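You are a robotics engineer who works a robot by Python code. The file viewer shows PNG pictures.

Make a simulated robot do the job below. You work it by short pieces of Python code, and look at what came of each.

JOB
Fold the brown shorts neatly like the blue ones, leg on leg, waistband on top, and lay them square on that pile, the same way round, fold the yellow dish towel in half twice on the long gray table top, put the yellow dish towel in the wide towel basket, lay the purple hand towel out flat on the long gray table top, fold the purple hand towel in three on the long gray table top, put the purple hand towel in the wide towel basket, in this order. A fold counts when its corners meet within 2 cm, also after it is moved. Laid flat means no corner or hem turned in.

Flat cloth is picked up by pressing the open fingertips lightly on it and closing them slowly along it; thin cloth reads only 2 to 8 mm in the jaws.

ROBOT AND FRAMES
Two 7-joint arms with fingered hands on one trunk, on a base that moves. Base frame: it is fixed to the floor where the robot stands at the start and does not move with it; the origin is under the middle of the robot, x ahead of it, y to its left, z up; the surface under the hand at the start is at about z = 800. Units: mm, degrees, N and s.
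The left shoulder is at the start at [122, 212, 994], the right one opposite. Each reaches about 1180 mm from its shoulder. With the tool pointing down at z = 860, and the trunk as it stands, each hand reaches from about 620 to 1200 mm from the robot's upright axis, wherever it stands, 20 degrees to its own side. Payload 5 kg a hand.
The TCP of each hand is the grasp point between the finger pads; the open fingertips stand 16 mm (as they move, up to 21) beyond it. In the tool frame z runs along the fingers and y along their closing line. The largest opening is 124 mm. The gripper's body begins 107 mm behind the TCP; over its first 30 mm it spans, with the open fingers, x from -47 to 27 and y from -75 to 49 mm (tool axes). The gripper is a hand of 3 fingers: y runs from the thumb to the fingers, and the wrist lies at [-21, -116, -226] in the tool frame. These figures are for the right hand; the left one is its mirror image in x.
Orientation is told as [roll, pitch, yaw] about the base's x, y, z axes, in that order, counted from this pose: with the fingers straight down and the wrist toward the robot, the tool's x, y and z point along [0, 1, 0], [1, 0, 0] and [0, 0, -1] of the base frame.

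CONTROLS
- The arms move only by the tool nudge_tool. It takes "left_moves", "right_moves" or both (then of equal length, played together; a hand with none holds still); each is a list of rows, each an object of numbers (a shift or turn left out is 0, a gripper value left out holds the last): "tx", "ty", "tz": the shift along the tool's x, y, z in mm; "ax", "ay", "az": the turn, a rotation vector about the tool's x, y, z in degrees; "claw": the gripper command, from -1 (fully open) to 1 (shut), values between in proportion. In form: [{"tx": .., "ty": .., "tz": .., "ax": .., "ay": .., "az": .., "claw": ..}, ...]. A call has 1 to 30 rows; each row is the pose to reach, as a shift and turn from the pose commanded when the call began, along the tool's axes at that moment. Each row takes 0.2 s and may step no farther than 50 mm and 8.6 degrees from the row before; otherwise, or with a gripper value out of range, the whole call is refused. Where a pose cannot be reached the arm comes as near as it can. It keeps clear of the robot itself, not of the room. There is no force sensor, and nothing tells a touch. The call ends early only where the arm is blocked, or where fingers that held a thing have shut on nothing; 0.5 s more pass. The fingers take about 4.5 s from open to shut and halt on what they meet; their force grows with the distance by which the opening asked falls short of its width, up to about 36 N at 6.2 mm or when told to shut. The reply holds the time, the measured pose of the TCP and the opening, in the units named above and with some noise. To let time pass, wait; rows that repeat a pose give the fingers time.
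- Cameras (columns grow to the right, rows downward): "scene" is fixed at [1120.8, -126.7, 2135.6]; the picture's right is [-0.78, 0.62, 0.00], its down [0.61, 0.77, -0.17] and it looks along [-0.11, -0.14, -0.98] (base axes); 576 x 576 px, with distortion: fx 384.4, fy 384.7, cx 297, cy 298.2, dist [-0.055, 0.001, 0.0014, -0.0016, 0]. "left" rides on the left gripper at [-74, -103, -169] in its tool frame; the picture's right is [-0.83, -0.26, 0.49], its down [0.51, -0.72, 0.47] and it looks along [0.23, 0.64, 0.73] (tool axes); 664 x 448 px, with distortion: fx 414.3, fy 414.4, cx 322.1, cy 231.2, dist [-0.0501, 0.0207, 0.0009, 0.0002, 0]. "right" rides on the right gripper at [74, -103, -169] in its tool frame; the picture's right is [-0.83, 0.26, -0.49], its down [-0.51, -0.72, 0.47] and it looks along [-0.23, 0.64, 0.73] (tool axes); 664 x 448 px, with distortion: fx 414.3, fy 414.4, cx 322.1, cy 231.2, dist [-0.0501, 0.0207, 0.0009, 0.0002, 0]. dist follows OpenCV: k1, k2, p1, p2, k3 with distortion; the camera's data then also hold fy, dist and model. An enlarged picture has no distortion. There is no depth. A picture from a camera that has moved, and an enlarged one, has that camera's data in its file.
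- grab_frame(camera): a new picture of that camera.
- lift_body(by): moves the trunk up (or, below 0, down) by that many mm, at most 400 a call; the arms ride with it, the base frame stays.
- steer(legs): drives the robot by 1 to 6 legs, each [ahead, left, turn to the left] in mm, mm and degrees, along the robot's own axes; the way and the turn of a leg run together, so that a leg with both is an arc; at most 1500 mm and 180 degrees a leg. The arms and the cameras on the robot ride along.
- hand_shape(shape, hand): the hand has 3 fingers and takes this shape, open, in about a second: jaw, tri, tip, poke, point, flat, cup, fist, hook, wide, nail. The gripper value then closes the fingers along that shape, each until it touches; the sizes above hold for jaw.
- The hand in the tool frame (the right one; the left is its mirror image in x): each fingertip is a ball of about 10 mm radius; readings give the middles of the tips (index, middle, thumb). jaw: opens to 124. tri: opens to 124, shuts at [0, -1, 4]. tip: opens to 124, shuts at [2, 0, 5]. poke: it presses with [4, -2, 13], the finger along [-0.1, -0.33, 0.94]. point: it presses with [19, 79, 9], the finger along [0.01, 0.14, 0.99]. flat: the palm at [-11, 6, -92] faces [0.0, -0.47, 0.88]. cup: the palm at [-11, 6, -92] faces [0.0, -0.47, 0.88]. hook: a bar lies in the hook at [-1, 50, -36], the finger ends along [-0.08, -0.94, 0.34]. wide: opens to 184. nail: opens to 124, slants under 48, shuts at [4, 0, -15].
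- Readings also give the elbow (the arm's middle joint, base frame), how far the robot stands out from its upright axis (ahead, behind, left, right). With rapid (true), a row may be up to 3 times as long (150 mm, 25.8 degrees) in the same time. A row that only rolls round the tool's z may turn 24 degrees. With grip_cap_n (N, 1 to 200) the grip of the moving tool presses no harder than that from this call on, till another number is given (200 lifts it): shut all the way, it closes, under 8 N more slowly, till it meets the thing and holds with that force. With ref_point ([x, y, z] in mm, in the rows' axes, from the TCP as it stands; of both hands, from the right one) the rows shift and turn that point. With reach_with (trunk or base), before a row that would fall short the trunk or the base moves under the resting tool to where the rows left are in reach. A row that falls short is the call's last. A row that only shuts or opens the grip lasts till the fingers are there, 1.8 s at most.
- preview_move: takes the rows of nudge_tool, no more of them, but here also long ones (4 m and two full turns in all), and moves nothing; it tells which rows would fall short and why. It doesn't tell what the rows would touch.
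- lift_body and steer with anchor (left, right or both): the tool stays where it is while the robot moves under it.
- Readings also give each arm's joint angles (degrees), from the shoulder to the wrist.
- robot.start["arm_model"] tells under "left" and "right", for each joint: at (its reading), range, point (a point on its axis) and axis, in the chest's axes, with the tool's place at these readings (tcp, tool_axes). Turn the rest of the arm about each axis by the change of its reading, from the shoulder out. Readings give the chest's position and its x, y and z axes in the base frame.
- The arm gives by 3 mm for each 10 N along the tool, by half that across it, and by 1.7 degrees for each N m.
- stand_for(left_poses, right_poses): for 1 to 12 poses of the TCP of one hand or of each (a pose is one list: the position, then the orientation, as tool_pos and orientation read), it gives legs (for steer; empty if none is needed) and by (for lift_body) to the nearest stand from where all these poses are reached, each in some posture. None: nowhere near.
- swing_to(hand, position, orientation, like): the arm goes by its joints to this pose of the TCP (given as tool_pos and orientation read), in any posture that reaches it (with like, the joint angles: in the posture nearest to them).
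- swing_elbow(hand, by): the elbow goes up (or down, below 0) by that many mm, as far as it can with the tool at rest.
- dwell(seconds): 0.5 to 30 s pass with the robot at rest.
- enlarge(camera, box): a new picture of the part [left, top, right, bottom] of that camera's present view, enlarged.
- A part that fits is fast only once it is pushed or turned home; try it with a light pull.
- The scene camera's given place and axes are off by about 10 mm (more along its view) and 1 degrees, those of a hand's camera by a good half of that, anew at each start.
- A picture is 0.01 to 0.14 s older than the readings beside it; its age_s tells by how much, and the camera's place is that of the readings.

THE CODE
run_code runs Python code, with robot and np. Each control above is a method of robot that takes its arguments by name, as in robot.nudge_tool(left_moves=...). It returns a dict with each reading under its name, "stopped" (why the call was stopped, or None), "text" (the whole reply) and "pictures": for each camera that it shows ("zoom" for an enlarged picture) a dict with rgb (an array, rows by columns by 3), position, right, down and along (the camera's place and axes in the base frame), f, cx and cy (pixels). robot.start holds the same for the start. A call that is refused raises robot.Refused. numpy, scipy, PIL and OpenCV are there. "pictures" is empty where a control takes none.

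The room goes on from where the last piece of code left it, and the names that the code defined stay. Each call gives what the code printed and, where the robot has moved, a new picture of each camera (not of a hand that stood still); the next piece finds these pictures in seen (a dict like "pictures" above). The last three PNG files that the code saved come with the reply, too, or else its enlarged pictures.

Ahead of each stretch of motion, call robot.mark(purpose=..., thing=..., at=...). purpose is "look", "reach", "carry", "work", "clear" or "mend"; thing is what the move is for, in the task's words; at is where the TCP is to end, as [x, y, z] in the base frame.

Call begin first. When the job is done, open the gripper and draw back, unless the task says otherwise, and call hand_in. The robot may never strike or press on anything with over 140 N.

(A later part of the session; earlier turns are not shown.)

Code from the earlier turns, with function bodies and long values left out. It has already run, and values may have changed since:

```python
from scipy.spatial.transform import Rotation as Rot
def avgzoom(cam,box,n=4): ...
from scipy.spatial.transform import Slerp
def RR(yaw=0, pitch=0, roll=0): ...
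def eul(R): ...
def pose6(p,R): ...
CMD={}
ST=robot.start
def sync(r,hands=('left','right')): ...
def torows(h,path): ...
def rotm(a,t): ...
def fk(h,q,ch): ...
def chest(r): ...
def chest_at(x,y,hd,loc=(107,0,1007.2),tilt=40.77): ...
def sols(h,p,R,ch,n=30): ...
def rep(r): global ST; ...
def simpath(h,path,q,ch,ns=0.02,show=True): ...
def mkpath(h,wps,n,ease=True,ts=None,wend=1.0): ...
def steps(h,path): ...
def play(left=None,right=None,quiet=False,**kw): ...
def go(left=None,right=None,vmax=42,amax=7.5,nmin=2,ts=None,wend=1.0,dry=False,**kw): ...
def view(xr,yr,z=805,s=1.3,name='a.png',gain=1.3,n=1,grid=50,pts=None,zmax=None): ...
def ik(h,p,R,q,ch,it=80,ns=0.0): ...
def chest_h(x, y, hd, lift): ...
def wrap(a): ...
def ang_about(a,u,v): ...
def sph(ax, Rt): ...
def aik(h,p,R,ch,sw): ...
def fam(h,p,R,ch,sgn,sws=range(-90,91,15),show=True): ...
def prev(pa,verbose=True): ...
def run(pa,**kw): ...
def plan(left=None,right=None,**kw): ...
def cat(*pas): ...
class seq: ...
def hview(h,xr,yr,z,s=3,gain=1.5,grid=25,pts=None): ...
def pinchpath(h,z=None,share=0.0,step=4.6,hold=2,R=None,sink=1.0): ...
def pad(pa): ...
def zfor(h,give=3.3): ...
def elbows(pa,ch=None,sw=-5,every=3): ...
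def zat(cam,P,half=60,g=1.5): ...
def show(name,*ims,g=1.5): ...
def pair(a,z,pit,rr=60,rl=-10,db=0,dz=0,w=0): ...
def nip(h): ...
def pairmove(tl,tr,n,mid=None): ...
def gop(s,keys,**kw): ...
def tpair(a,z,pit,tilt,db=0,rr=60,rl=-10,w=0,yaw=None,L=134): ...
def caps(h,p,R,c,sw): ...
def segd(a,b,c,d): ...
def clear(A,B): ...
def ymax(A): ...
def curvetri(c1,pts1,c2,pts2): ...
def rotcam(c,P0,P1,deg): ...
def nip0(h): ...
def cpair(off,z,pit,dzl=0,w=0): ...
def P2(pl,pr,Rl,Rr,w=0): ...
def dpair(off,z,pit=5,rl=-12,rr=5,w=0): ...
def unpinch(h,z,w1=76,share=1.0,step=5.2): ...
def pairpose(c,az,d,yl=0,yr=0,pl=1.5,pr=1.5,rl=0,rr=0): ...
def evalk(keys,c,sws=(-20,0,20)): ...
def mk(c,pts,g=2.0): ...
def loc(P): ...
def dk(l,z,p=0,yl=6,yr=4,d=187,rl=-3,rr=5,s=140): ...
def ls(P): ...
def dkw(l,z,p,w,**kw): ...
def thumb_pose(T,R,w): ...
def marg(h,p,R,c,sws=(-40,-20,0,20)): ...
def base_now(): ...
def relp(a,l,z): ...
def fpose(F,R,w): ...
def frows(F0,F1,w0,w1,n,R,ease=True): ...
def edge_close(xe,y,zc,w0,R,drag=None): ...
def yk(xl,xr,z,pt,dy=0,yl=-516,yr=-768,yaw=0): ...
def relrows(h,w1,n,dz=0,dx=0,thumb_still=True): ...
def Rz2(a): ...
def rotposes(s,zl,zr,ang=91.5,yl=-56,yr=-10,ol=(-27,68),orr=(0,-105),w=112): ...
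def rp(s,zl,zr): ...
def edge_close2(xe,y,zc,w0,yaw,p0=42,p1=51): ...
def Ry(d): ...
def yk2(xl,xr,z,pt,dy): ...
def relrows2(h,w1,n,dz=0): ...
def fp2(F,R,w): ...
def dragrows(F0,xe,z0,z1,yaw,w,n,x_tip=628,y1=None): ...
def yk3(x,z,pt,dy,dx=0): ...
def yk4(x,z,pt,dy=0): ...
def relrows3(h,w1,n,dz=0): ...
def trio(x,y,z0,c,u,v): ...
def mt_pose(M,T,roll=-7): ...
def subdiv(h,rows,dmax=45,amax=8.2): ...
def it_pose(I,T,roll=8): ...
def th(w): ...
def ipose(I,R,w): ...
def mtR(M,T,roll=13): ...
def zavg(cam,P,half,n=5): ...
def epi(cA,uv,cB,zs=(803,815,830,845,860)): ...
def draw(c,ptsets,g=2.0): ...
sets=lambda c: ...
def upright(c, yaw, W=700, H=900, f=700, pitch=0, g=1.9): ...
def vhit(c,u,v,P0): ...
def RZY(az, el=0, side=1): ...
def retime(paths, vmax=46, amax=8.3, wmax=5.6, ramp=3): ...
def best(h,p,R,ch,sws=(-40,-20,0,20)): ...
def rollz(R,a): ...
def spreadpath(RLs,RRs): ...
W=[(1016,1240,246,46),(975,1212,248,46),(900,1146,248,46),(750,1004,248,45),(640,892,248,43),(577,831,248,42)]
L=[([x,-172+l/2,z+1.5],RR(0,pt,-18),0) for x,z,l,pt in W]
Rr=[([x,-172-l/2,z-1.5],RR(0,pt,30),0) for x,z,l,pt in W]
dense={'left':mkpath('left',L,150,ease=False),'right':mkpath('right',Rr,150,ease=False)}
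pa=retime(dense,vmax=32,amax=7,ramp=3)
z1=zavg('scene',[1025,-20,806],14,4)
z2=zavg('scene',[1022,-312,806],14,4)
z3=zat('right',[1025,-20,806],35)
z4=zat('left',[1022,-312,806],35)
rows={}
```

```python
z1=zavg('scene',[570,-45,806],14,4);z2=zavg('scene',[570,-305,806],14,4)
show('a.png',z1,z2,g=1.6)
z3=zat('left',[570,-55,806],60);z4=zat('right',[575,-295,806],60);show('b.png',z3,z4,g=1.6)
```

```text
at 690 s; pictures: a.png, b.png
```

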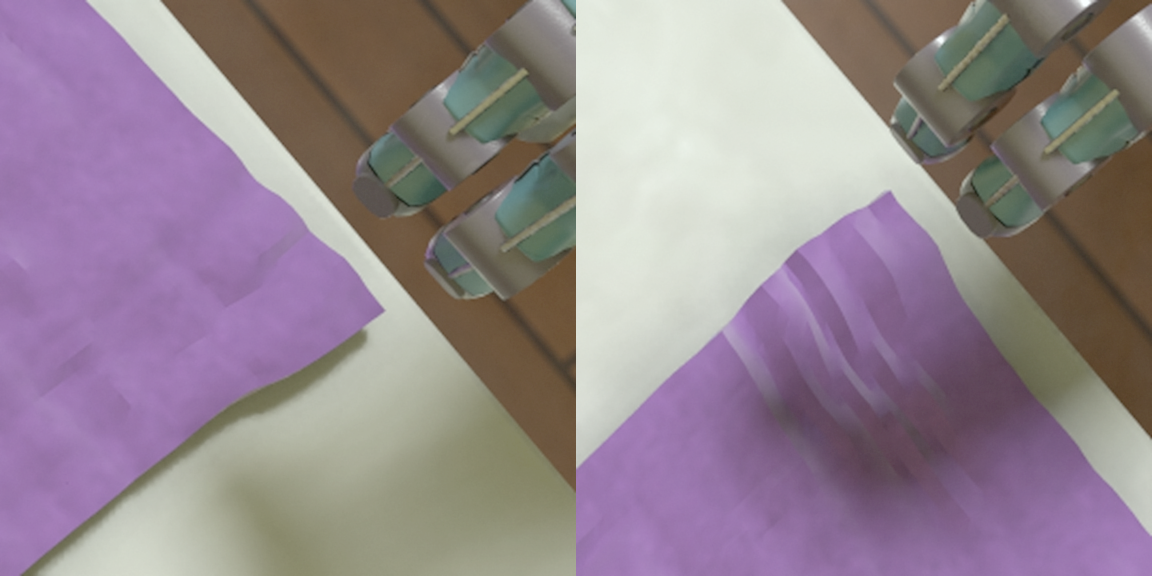

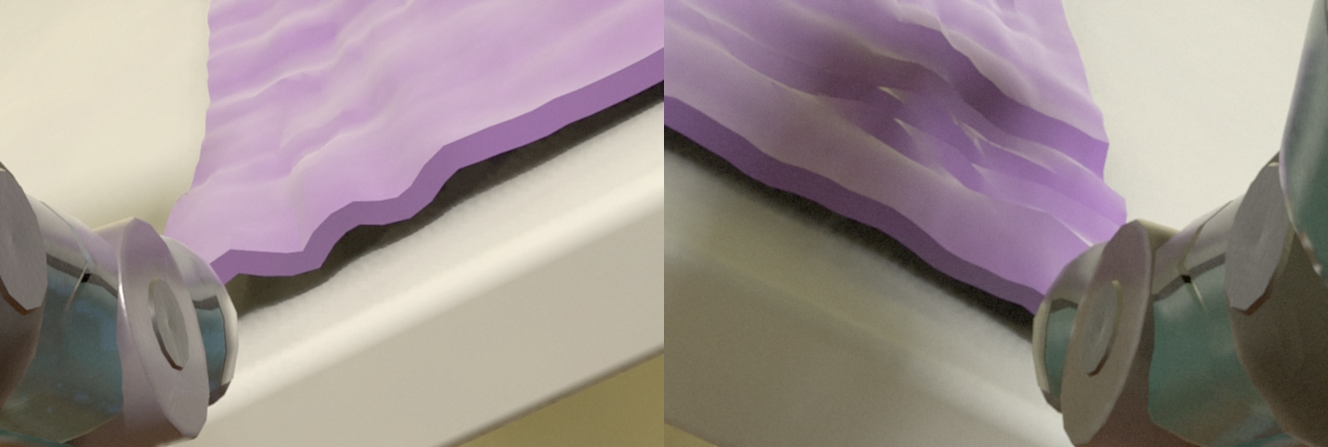

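```python
E={'left':544.,'right':538.5};Y={'left':-52.,'right':-291.};X0={'left':589.,'right':586.};ZP={'left':809.5,'right':806.5};ZC={'left':817.5,'right':814.5}
rows={}
for h in ('left','right'):
    p,R,w=CMD[h];F=p+R@np.array([0,w/2+10,4.8]);R42=RR(0,42)
    o=[];F1=np.array([X0[h],Y[h],ZP[h]])
    for a,b,w_ in [(0.15,0.08,71),(0.5,0.3,76.5),(0.85,0.55,82),(1,0.76,82),(1,0.9,82),(1,0.97,82),(1,1,82)]:
        o.append(fpose([F[0]+(F1[0]-F[0])*a,F[1]+(F1[1]-F[1])*a,F[2]+(F1[2]-F[2])*b],RR(0,44-2*a),w_))
    o+=frows(F1,[E[h]+8,Y[h],ZP[h]],82,82,5,R42)
    rows[h]=o
robot.mark(purpose='reach',thing='near corners of the purple hand towel',at=[round(v) for v in rows['right'][-1][0]])
r=run(rows)
zz=view((460,700),(-380,30),z=806,s=2.2,gain=1.6,n=2)
```

```text
{"left joints allow a turn about the tool's z of": [130.0, -180.0], "right joints allow a turn about the tool's z of": [20.0, -310.0]}
t 693.0 stopped None
left [510.3, -51.6, 781.1] [0.0, -42.4, 0.0] w 81.6 err [-0.6  0.4  2.2] q [48.0, 47.2, -71.2, 121.1, -44.6, -68.5, 92.9] el [99.1, 369.1, 949.1] tips [[-9.2, 51.4, 5.4], [15.2, 50.2, 5.2], [0.4, -52.1, 2.8]]
right [505.3, -290.3, 779.3] [-0.2, -42.8, 0.3] w 81.7 err [-0.1  0.7  3.4] q [11.9, 18.9, -23.1, 121.3, -43.0, -36.7, 54.5] el [-118.1, -525.0, 812.9] tips [[7.9, 50.8, 4.7], [-15.9, 51.1, 4.6], [0.3, -52.5, 2.7]]
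base [-114.8, -171.8, -0.0] chest [-67.3, -170.7, 1274.6] [0.9079, 0.0026, -0.4191] [-458.0, 106.0]
at 693 s; pictures: scene, right, left, a.png
```

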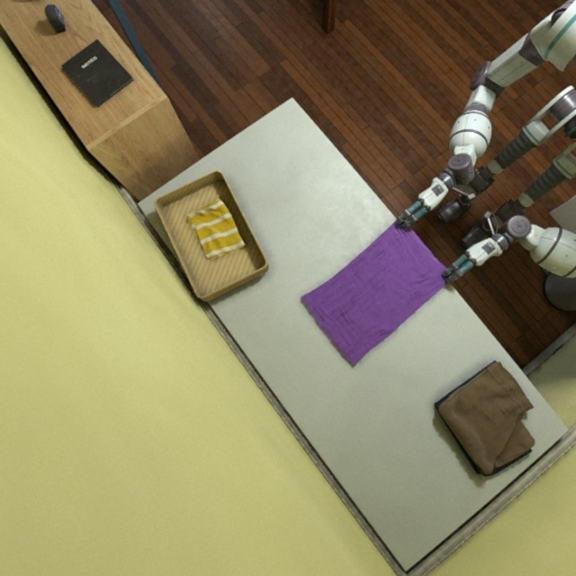

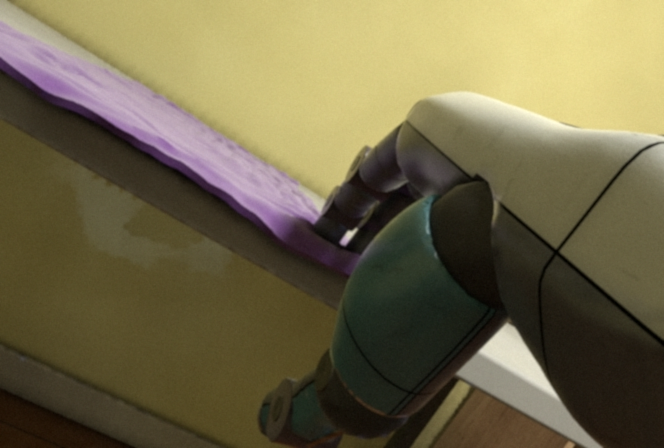

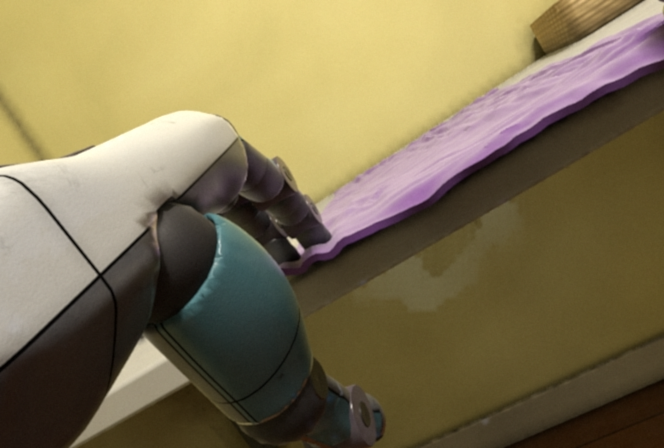

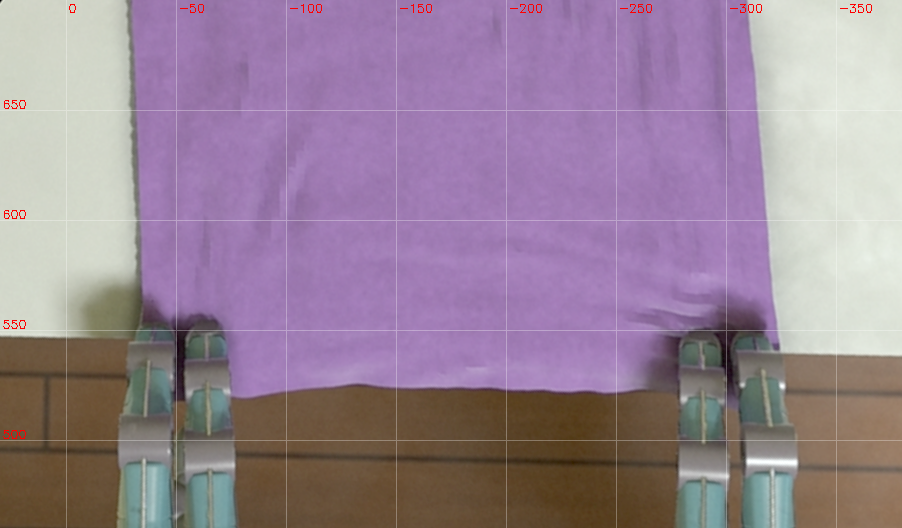

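```python
rows={h:edge_close2(E[h]+5,Y[h],ZC[h],82,0) for h in ('left','right')}
r=run(rows)
zz=view((460,700),(-380,30),z=806,s=2.2,gain=1.6,n=2)
z3=zat('left',CMD['left'][0],70);z4=zat('right',CMD['right'][0],70);show('b.png',z3,z4,g=1.8)
```

```text
{"left joints allow a turn about the tool's z of": [310.0, -180.0], "right joints allow a turn about the tool's z of": [20.0, -310.0]}
t 697.4 stopped None
left [538.3, -51.7, 813.8] [0.1, -51.1, -0.1] w 0.0 err [-0.7  0.3  1.1] q [48.7, 46.3, -70.4, 119.0, -53.3, -67.6, 96.6] el [104.9, 364.2, 946.0] tips [[-10.0, 4.6, 5.8], [15.2, 4.8, 5.1], [0.9, -14.1, 5.0]]
right [532.6, -290.3, 811.7] [0.2, -50.9, 0.1] w 0.0 err [-0.9  0.7  2. ] q [12.4, 14.9, -19.9, 119.5, -51.9, -28.7, 59.4] el [-114.9, -493.9, 803.9] tips [[8.6, 5.8, 5.8], [-15.5, 4.6, 4.7], [-0.4, -11.3, 4.6]]
base [-114.8, -171.8, -0.0] chest [-66.9, -170.8, 1274.3] [0.9076, 0.0026, -0.4198] [-458.0, 106.0]
at 698 s; pictures: scene, right, left, a.png, b.png
```

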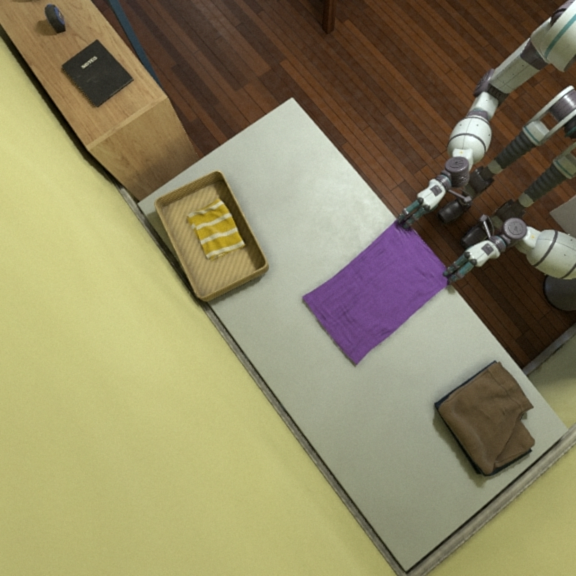

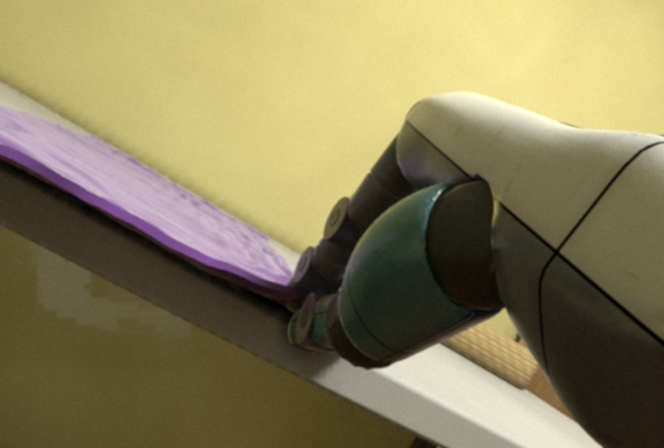

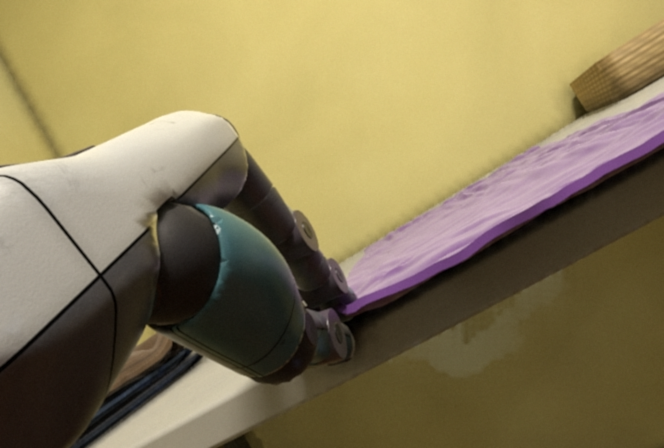

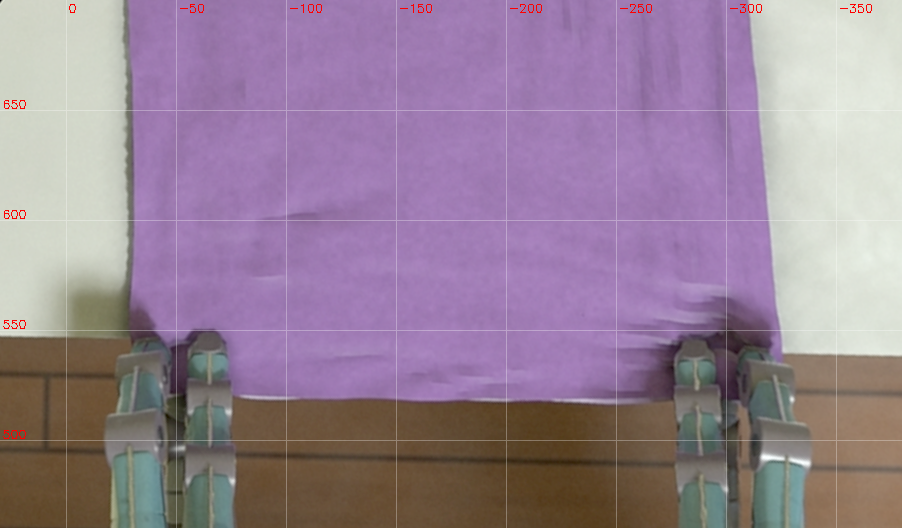

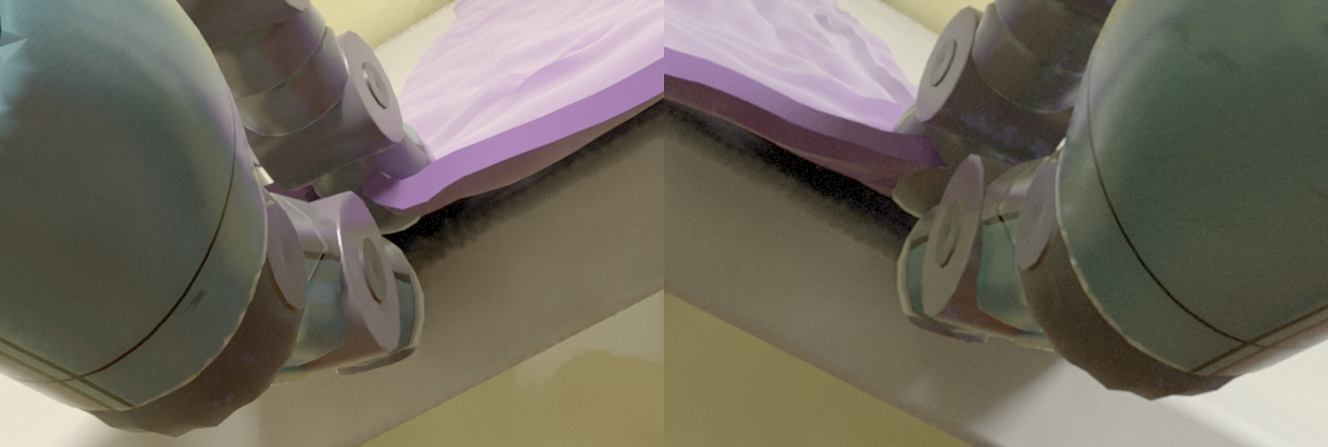

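```python
rows={}
for h in ('left','right'):
    p,R,w=CMD[h]
    rows[h]=[(p+np.array([dx,0,dz]),RR(0,pt),0) for dx,dz,pt in [(-3,4,51),(-6,14,50),(-10,32,49),(-14,52,48),(-16,64,48)]]
robot.mark(purpose='work',thing='purple hand towel',at=[480,-291,1090])
r=run(rows)
zz=view((440,1050),(-380,30),z=806,s=1.5,gain=1.6,n=2)
z3=zat('left',CMD['left'][0],70);z4=zat('right',CMD['right'][0],70);show('b.png',z3,z4,g=1.8)
```

```text
{"left joints allow a turn about the tool's z of": [310.0, -160.0], "right joints allow a turn about the tool's z of": [30.0, -310.0]}
t 699.1 stopped None
left [521.8, -52.4, 877.5] [0.2, -48.2, -0.2] w 0.0 err [-1.2 -0.4  0.8] q [51.2, 48.9, -68.5, 128.6, -43.5, -71.3, 88.0] el [113.1, 380.1, 967.0] tips [[-9.4, 5.6, 5.8], [17.8, 4.2, 5.0], [2.0, -13.1, 5.4]]
right [516.5, -290.2, 874.2] [0.3, -48.3, -0.3] w 0.0 err [-1.   0.8  0.5] q [15.1, 20.0, -23.1, 128.9, -40.0, -41.1, 50.3] el [-92.0, -533.1, 811.9] tips [[8.7, 5.1, 5.4], [-17.5, 3.3, 3.9], [-1.0, -9.2, 3.6]]
base [-114.8, -171.8, -0.0] chest [-66.3, -171.0, 1273.9] [0.9072, 0.0026, -0.4207] [-458.0, 106.0]
at 699 s; pictures: scene, right, left, a.png, b.png
```

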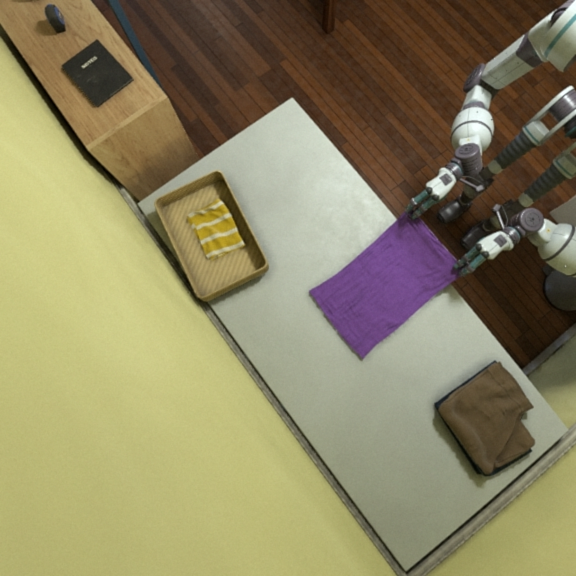

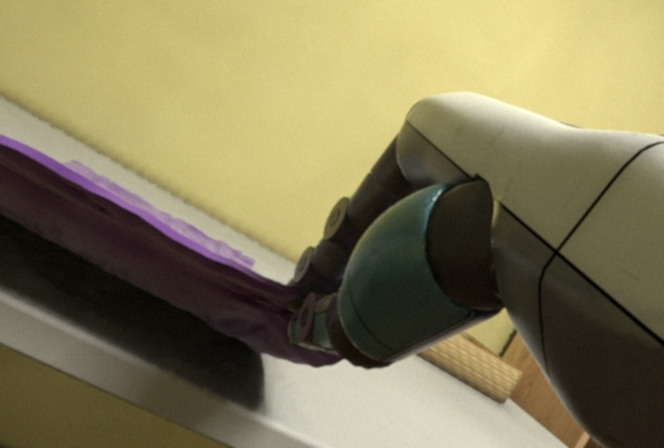

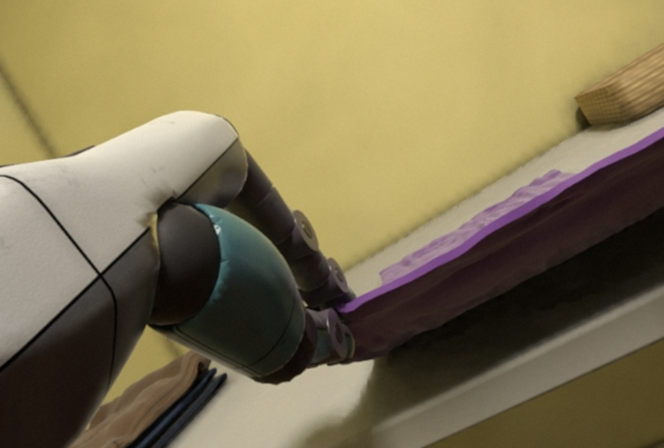

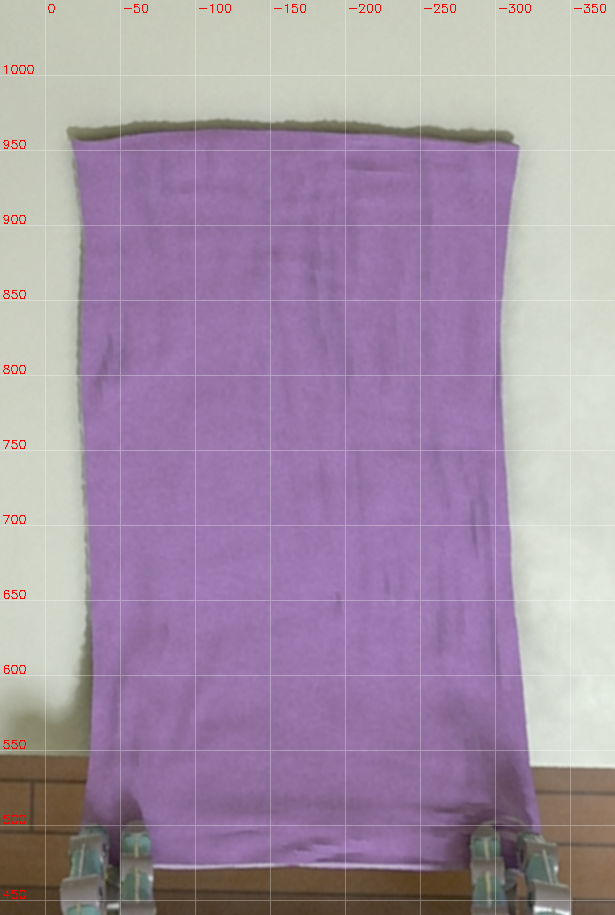

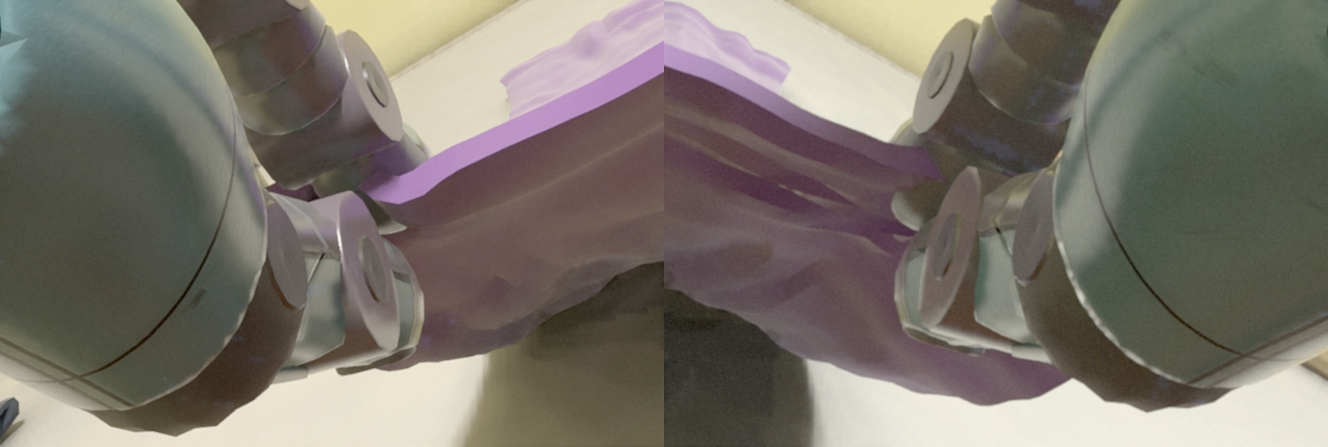

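```python
def both(W,dx=5.5,dz=3.,yl=-52.,yr=-291.):
    return {'left':[([x+dx/2,yl+dy,z+dz/2],RR(0,pt),0) for x,dy,z,pt in W],'right':[([x-dx/2,yr+dy,z-dz/2],RR(0,pt),0) for x,dy,z,pt in W]}
def smooth(B,vmax=32,amax=7,ramp=3):
    return retime({h:mkpath(h,B[h],150,ease=False) for h in B},vmax=vmax,amax=amax,ramp=ramp)
ch=chest(ST)
pa=smooth(both([(517,1,980,38),(513,3,1135,26)]),vmax=30);print(len(pa['left']));elbows(pa,sw=-15);prev(pa)
```

```text
11
left (margin, elbow y) [(14, 391), (6, 400), (1, 401), (1, 397), (1, 396)]
right (margin, elbow y) [(13, -734), (5, -743), (0, -742), (0, -735), (1, -734)]
11 rows: every row is in reach
at 699 s; pictures: scene
```

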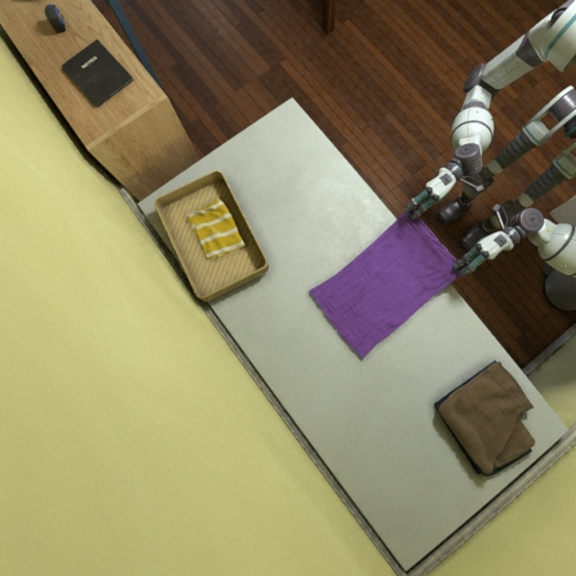

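```python
pa=smooth(both([(519,1,970,29),(516,3,1135,14)]),vmax=30);print(len(pa['left']));elbows(pa,sw=-15)
r=run(pa)
zz=view((440,850),(-380,30),z=806,s=2,gain=1.6,n=2)
```

```text
11
left (margin, elbow y) [(13, 391), (6, 399), (4, 396), (7, 389), (7, 388)]
right (margin, elbow y) [(13, -735), (5, -741), (3, -737), (6, -729), (6, -727)]
{"left joints allow a turn about the tool's z of": [250.0, -80.0], "right joints allow a turn about the tool's z of": [80.0, -250.0]}
t 702.2 stopped None
left [517.4, -49.0, 1136.7] [-0.1, -14.3, -0.2] w 0.0 err [-1.4  0.   0.2] q [85.0, 43.2, -46.6, 136.5, 36.8, -104.5, 62.9] el [280.0, 350.9, 1103.9] tips [[-8.5, 4.6, 4.6], [17.2, 4.1, 4.1], [2.0, -13.1, 5.4]]
right [512.5, -288.1, 1134.6] [-0.1, -14.3, -0.1] w 0.0 err [-0.8 -0.1  1.1] q [72.1, 29.8, -31.0, 137.3, 25.1, -115.1, 47.4] el [284.9, -602.9, 998.9] tips [[10.4, 5.2, 6.1], [-17.5, 3.3, 3.9], [-1.0, -9.2, 3.6]]
base [-114.8, -171.8, -0.0] chest [-66.4, -171.1, 1273.8] [0.9071, 0.0026, -0.4209] [-458.0, 106.0]
at 703 s; pictures: scene, right, left, a.png
```

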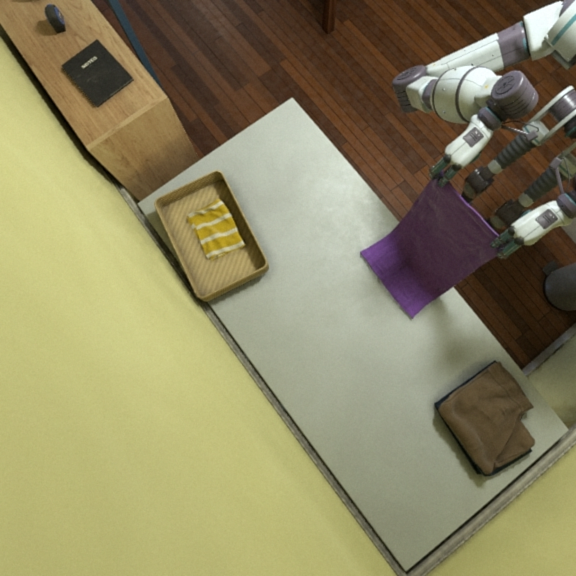

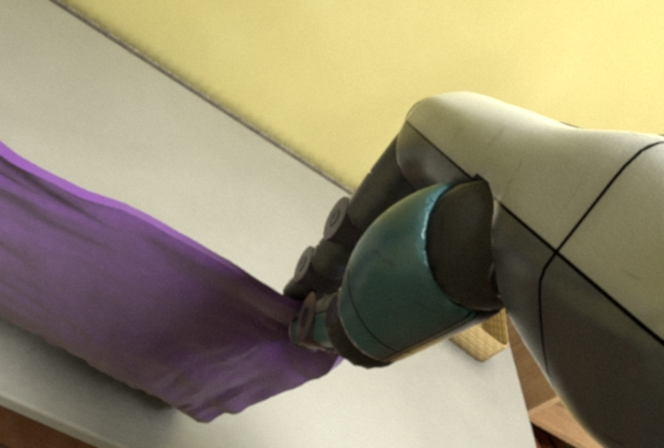

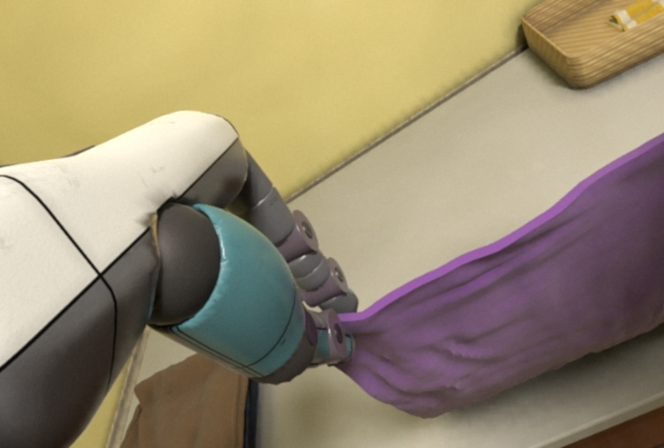

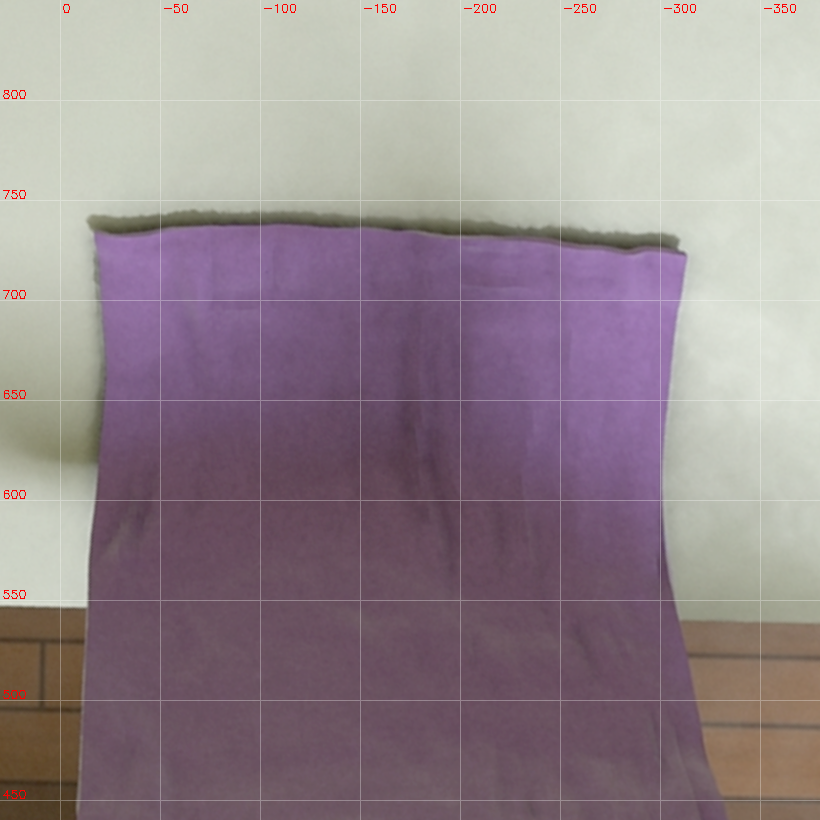

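```python
def both2(W):
    return {'left':[([x+dx/2,yc+119.5,z+1.5],RR(0,pt),0) for x,yc,z,pt,dx in W],'right':[([x-dx/2,yc-119.5,z-1.5],RR(0,pt),0) for x,yc,z,pt,dx in W]}
pa1=smooth(both2([(517,-166,1152,14,6)]),vmax=12,ramp=1)
sv=dict(CMD)
for h in pa1: CMD[h]=pa1[h][-1]
pa2=smooth(both2([(550,-159,1122,12,7),(600,-157,1064,10,8),(650,-158,1013,10,8),(700,-160,963,10,8)]),vmax=24,ramp=3)
CMD.update(sv)
pa={h:pa1[h]+pa2[h] for h in pa1};print(len(pa['left']))
robot.mark(purpose='work',thing='purple hand towel',at=[696,-280,962])
r=run(pa)
zz=view((480,800),(-380,30),z=812,s=2.2,gain=1.8,n=3)
```

```text
16
{"left joints allow a turn about the tool's z of": [220.0, -110.0], "right joints allow a turn about the tool's z of": [50.0, -220.0]}
t 706.8 stopped None
left [703.1, -40.7, 965.2] [-0.1, -10.2, 0.1] w 0.0 err [-0.9 -0.2  0.7] q [78.0, 37.7, -53.6, 106.4, 27.0, -79.1, 53.0] el [279.9, 311.9, 1045.9] tips [[-8.5, 4.6, 4.6], [17.2, 4.1, 4.1], [2.0, -13.1, 5.4]]
right [694.8, -279.5, 962.2] [-0.1, -10.1, 0.2] w 0.0 err [-1.2  0.   0.7] q [71.5, 31.9, -45.0, 107.4, 21.7, -83.7, 47.3] el [275.0, -613.0, 996.0] tips [[10.4, 5.2, 6.1], [-17.5, 3.3, 3.9], [-1.0, -9.2, 3.6]]
base [-114.8, -171.8, -0.0] chest [-66.6, -171.0, 1274.3] [0.9075, 0.0026, -0.42] [-458.0, 106.0]
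at 707 s; pictures: scene, right, left, a.png
```

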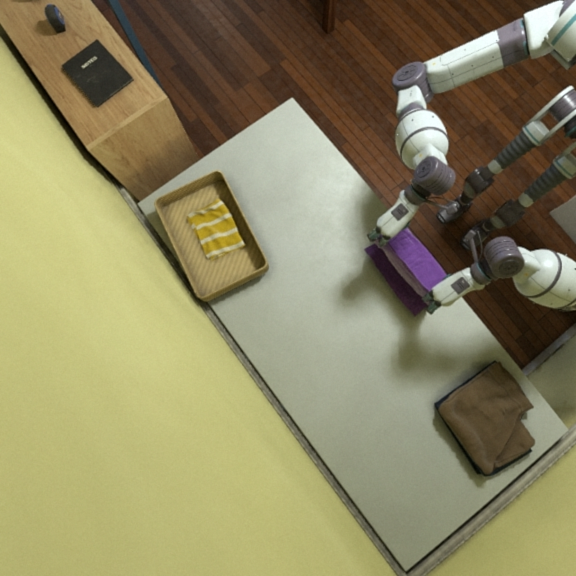

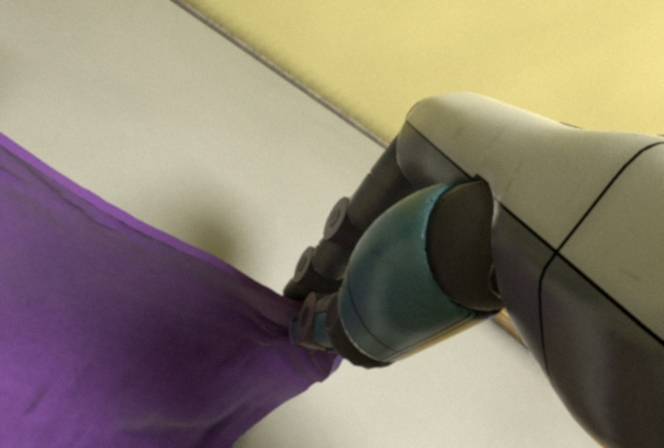

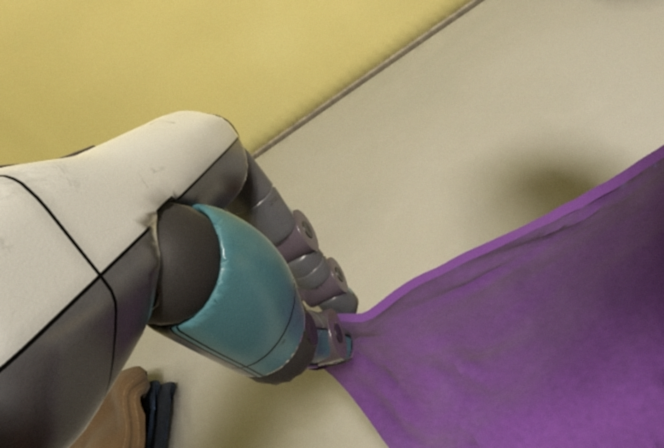

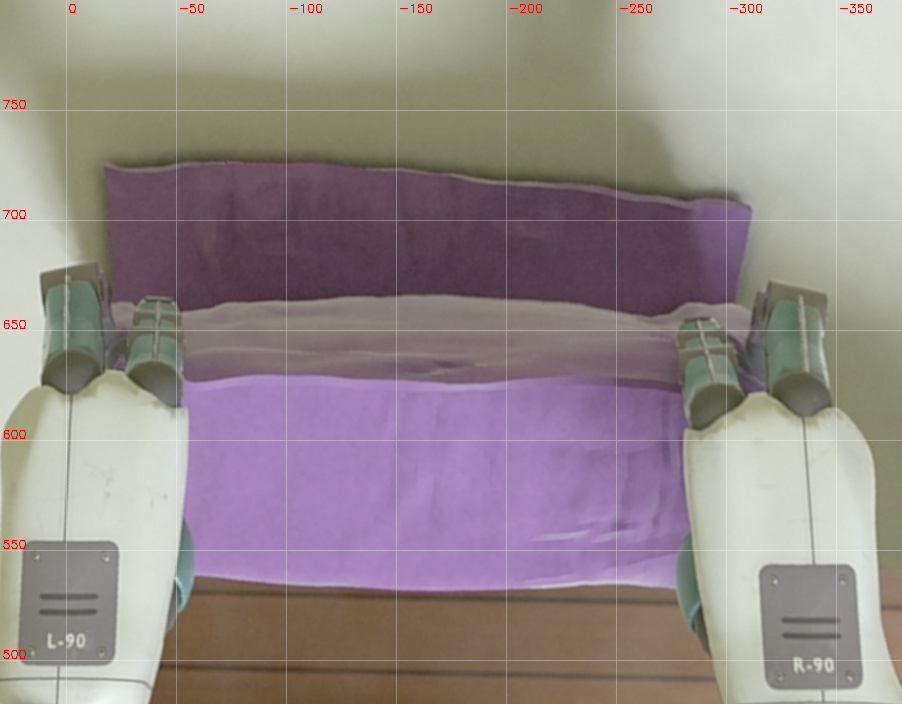

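```python
pa=smooth(both2([(758,-163,960,4,17)]),vmax=16,ramp=2);print(len(pa['left']))
robot.mark(purpose='work',thing='purple hand towel',at=[750,-282,959])
r=run(pa)
zz=view((480,800),(-380,30),z=812,s=2.2,gain=1.8,n=3)
```

```text
5
{"left joints allow a turn about the tool's z of": [160.0, -140.0], "right joints allow a turn about the tool's z of": [60.0, -200.0]}
t 709.4 stopped None
left [766.2, -42.7, 962.1] [-0.1, -4.2, 0.1] w 0.0 err [-0.3  0.8  0.6] q [82.9, 31.6, -53.1, 91.9, 33.1, -78.4, 45.4] el [320.2, 267.9, 1061.1] tips [[-8.5, 4.6, 4.6], [17.2, 4.1, 4.1], [2.0, -13.1, 5.4]]
right [749.0, -281.8, 959.2] [0.2, -4.2, 0.2] w 0.0 err [-0.5  0.7  0.7] q [76.5, 27.6, -44.4, 94.9, 27.2, -83.4, 41.5] el [310.0, -581.1, 1016.0] tips [[10.4, 5.2, 6.1], [-17.5, 3.3, 3.9], [-1.0, -9.2, 3.6]]
base [-114.8, -171.8, -0.0] chest [-66.6, -170.9, 1274.3] [0.9075, 0.0026, -0.4201] [-458.0, 106.0]
at 709 s; pictures: scene, right, left, a.png
```

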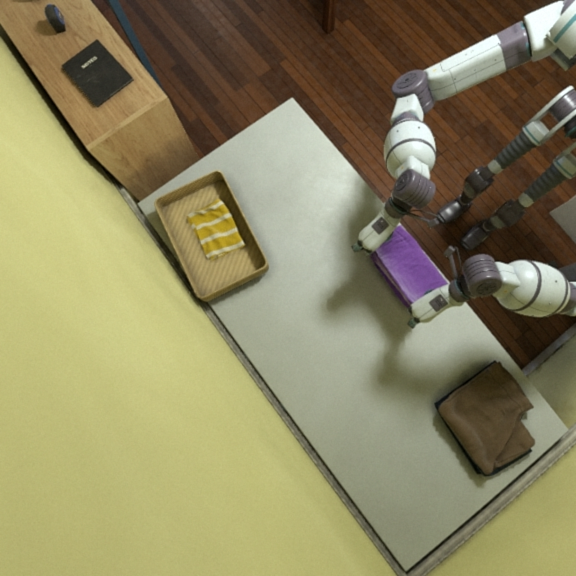

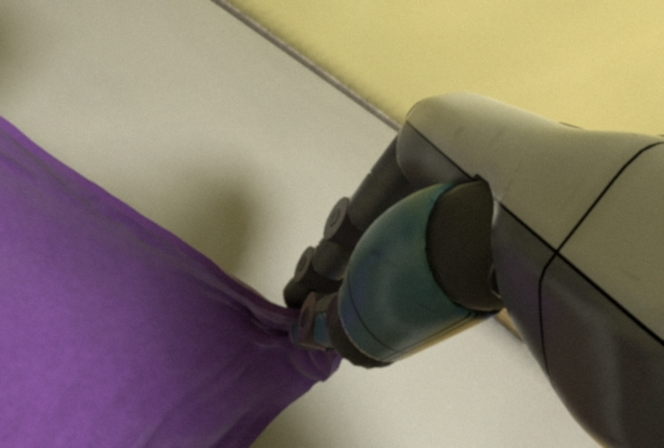

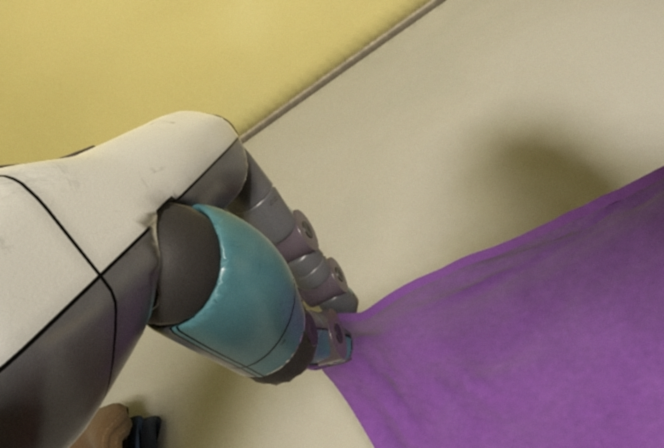

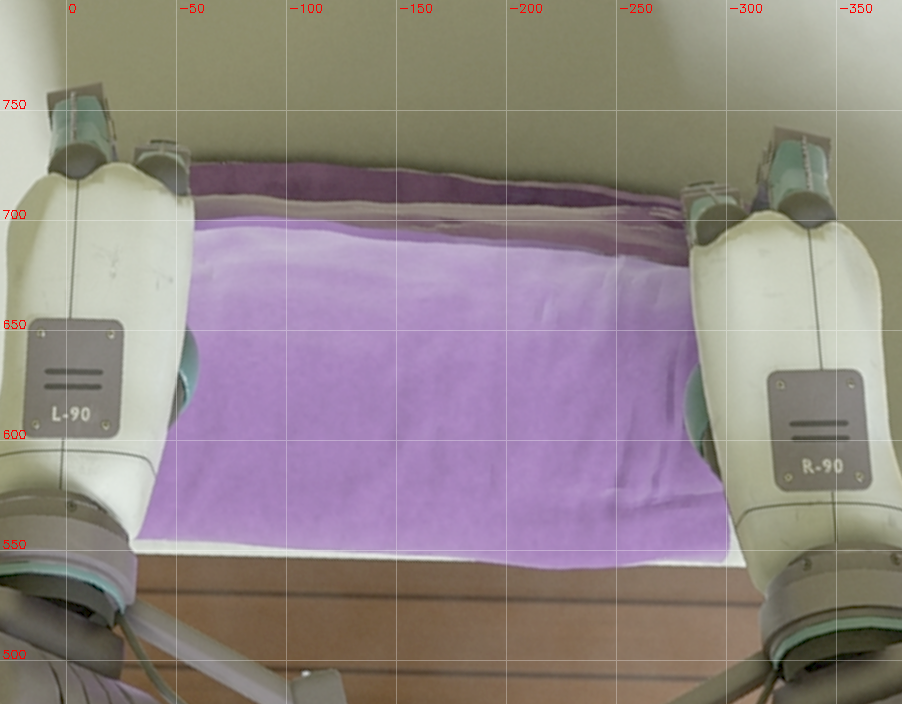

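```python
pa=smooth(both2([(776,-164,960,4,30)]),vmax=10,ramp=1);print(len(pa['left']))
r=run(pa)
zz=view((480,800),(-380,30),z=812,s=2.2,gain=1.8,n=3)
```

```text
3
{"left joints allow a turn about the tool's z of": [130.0, -70.0], "right joints allow a turn about the tool's z of": [60.0, -190.0]}
t 710.5 stopped None
left [790.4, -44.3, 962.4] [-0.2, -4.1, 0.1] w 0.0 err [-0.6  0.2  0.9] q [84.8, 30.0, -53.9, 87.4, 33.8, -76.5, 44.1] el [331.9, 256.1, 1068.1] tips [[-8.5, 4.6, 4.6], [17.2, 4.1, 4.1], [2.0, -13.1, 5.4]]
right [760.1, -283.2, 959.6] [0.2, -4.2, 0.2] w 0.0 err [-0.9  0.3  1.1] q [77.7, 27.4, -45.0, 93.0, 27.8, -82.3, 41.2] el [315.9, -579.0, 1020.9] tips [[10.4, 5.2, 6.1], [-17.5, 3.3, 3.9], [-1.0, -9.2, 3.6]]
base [-114.8, -171.8, -0.0] chest [-66.4, -170.9, 1273.6] [0.907, 0.0026, -0.4212] [-458.0, 106.0]
at 711 s; pictures: scene, right, left, a.png
```

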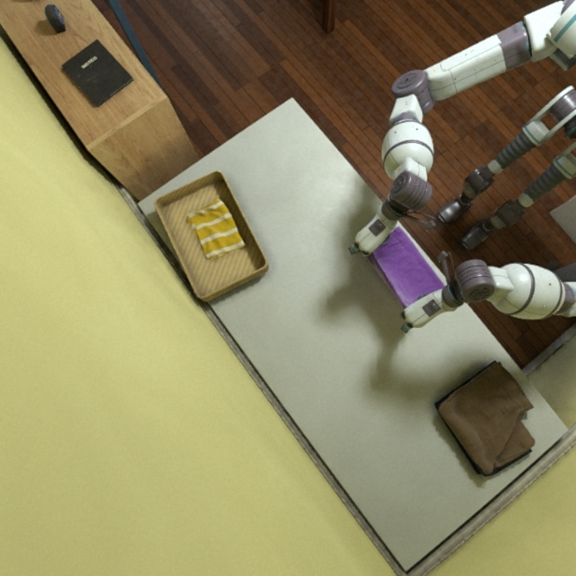

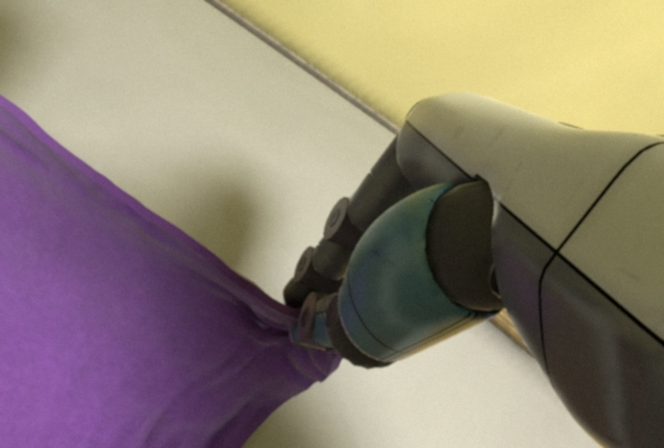

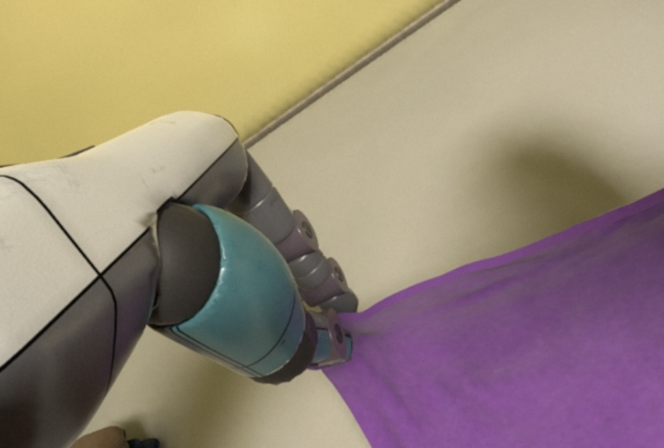

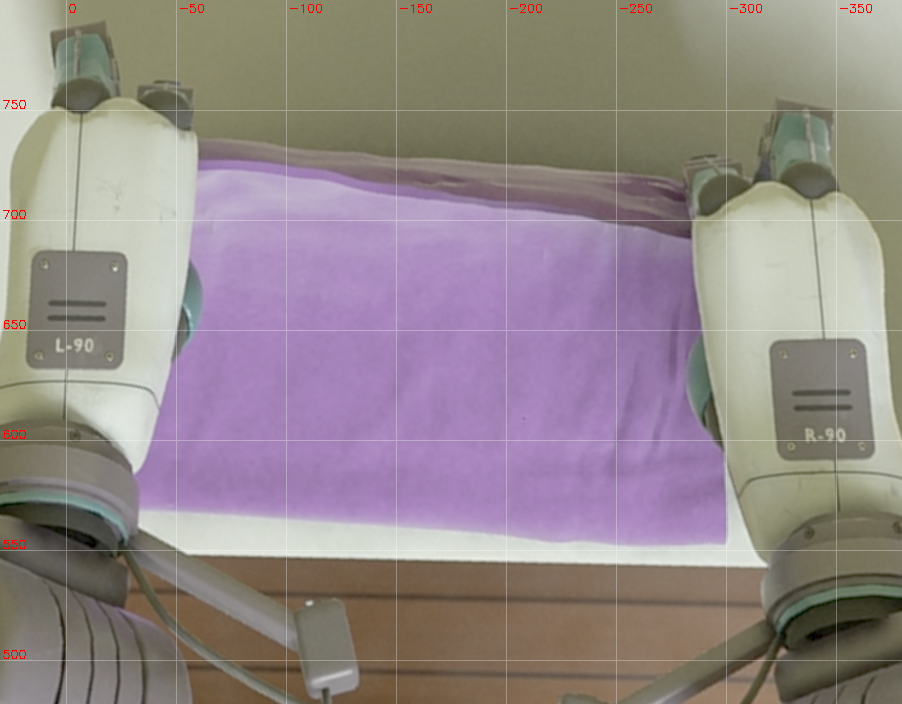

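```python
def both3(W,yaw=-3.4):
    return {'left':[([x+dx/2,yc+120,z+1.5],RR(yaw*k,pt),0) for x,yc,z,pt,dx,k in W],'right':[([x-dx/2,yc-120,z-1.5],RR(yaw*k,pt),0) for x,yc,z,pt,dx,k in W]}
pa=smooth(both3([(738,-162,958,12,20,0.5),(700,-160,944,21,16,1),(650,-157,903,32,15,1),(608,-155,864,39,14,1),(580,-154.5,841,42,14,1)]),vmax=22,ramp=3);print(len(pa['left']))
robot.mark(purpose='work',thing='purple hand towel',at=[573,-274,840])
r=run(pa)
zz=view((480,800),(-380,30),z=815,s=2.2,gain=1.6,n=3)
```

```text
14
{"left joints allow a turn about the tool's z of": [110.0, -160.0], "right joints allow a turn about the tool's z of": [150.0, -310.0]}
t 713.9 stopped None
left [587.0, -34.5, 843.5] [-0.2, -42.2, -3.3] w 0.0 err [-0.  0.  1.] q [45.6, 45.6, -53.9, 120.2, -32.3, -55.7, 79.7] el [95.8, 363.0, 941.1] tips [[-9.0, 5.1, 6.0], [18.1, 4.1, 3.1], [1.6, -12.3, 5.7]]
right [572.4, -273.7, 840.0] [0.3, -41.8, -3.3] w 0.0 err [-0.6  0.8  0.5] q [43.1, 38.1, -53.4, 120.8, -36.6, -65.8, 76.1] el [97.0, -655.0, 897.9] tips [[9.1, 4.6, 5.6], [-17.5, 3.3, 3.9], [-1.0, -9.2, 3.6]]
base [-114.8, -171.8, -0.0] chest [-66.5, -170.9, 1274.0] [0.9073, 0.0026, -0.4206] [-458.0, 106.0]
at 714 s; pictures: scene, right, left, a.png
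```

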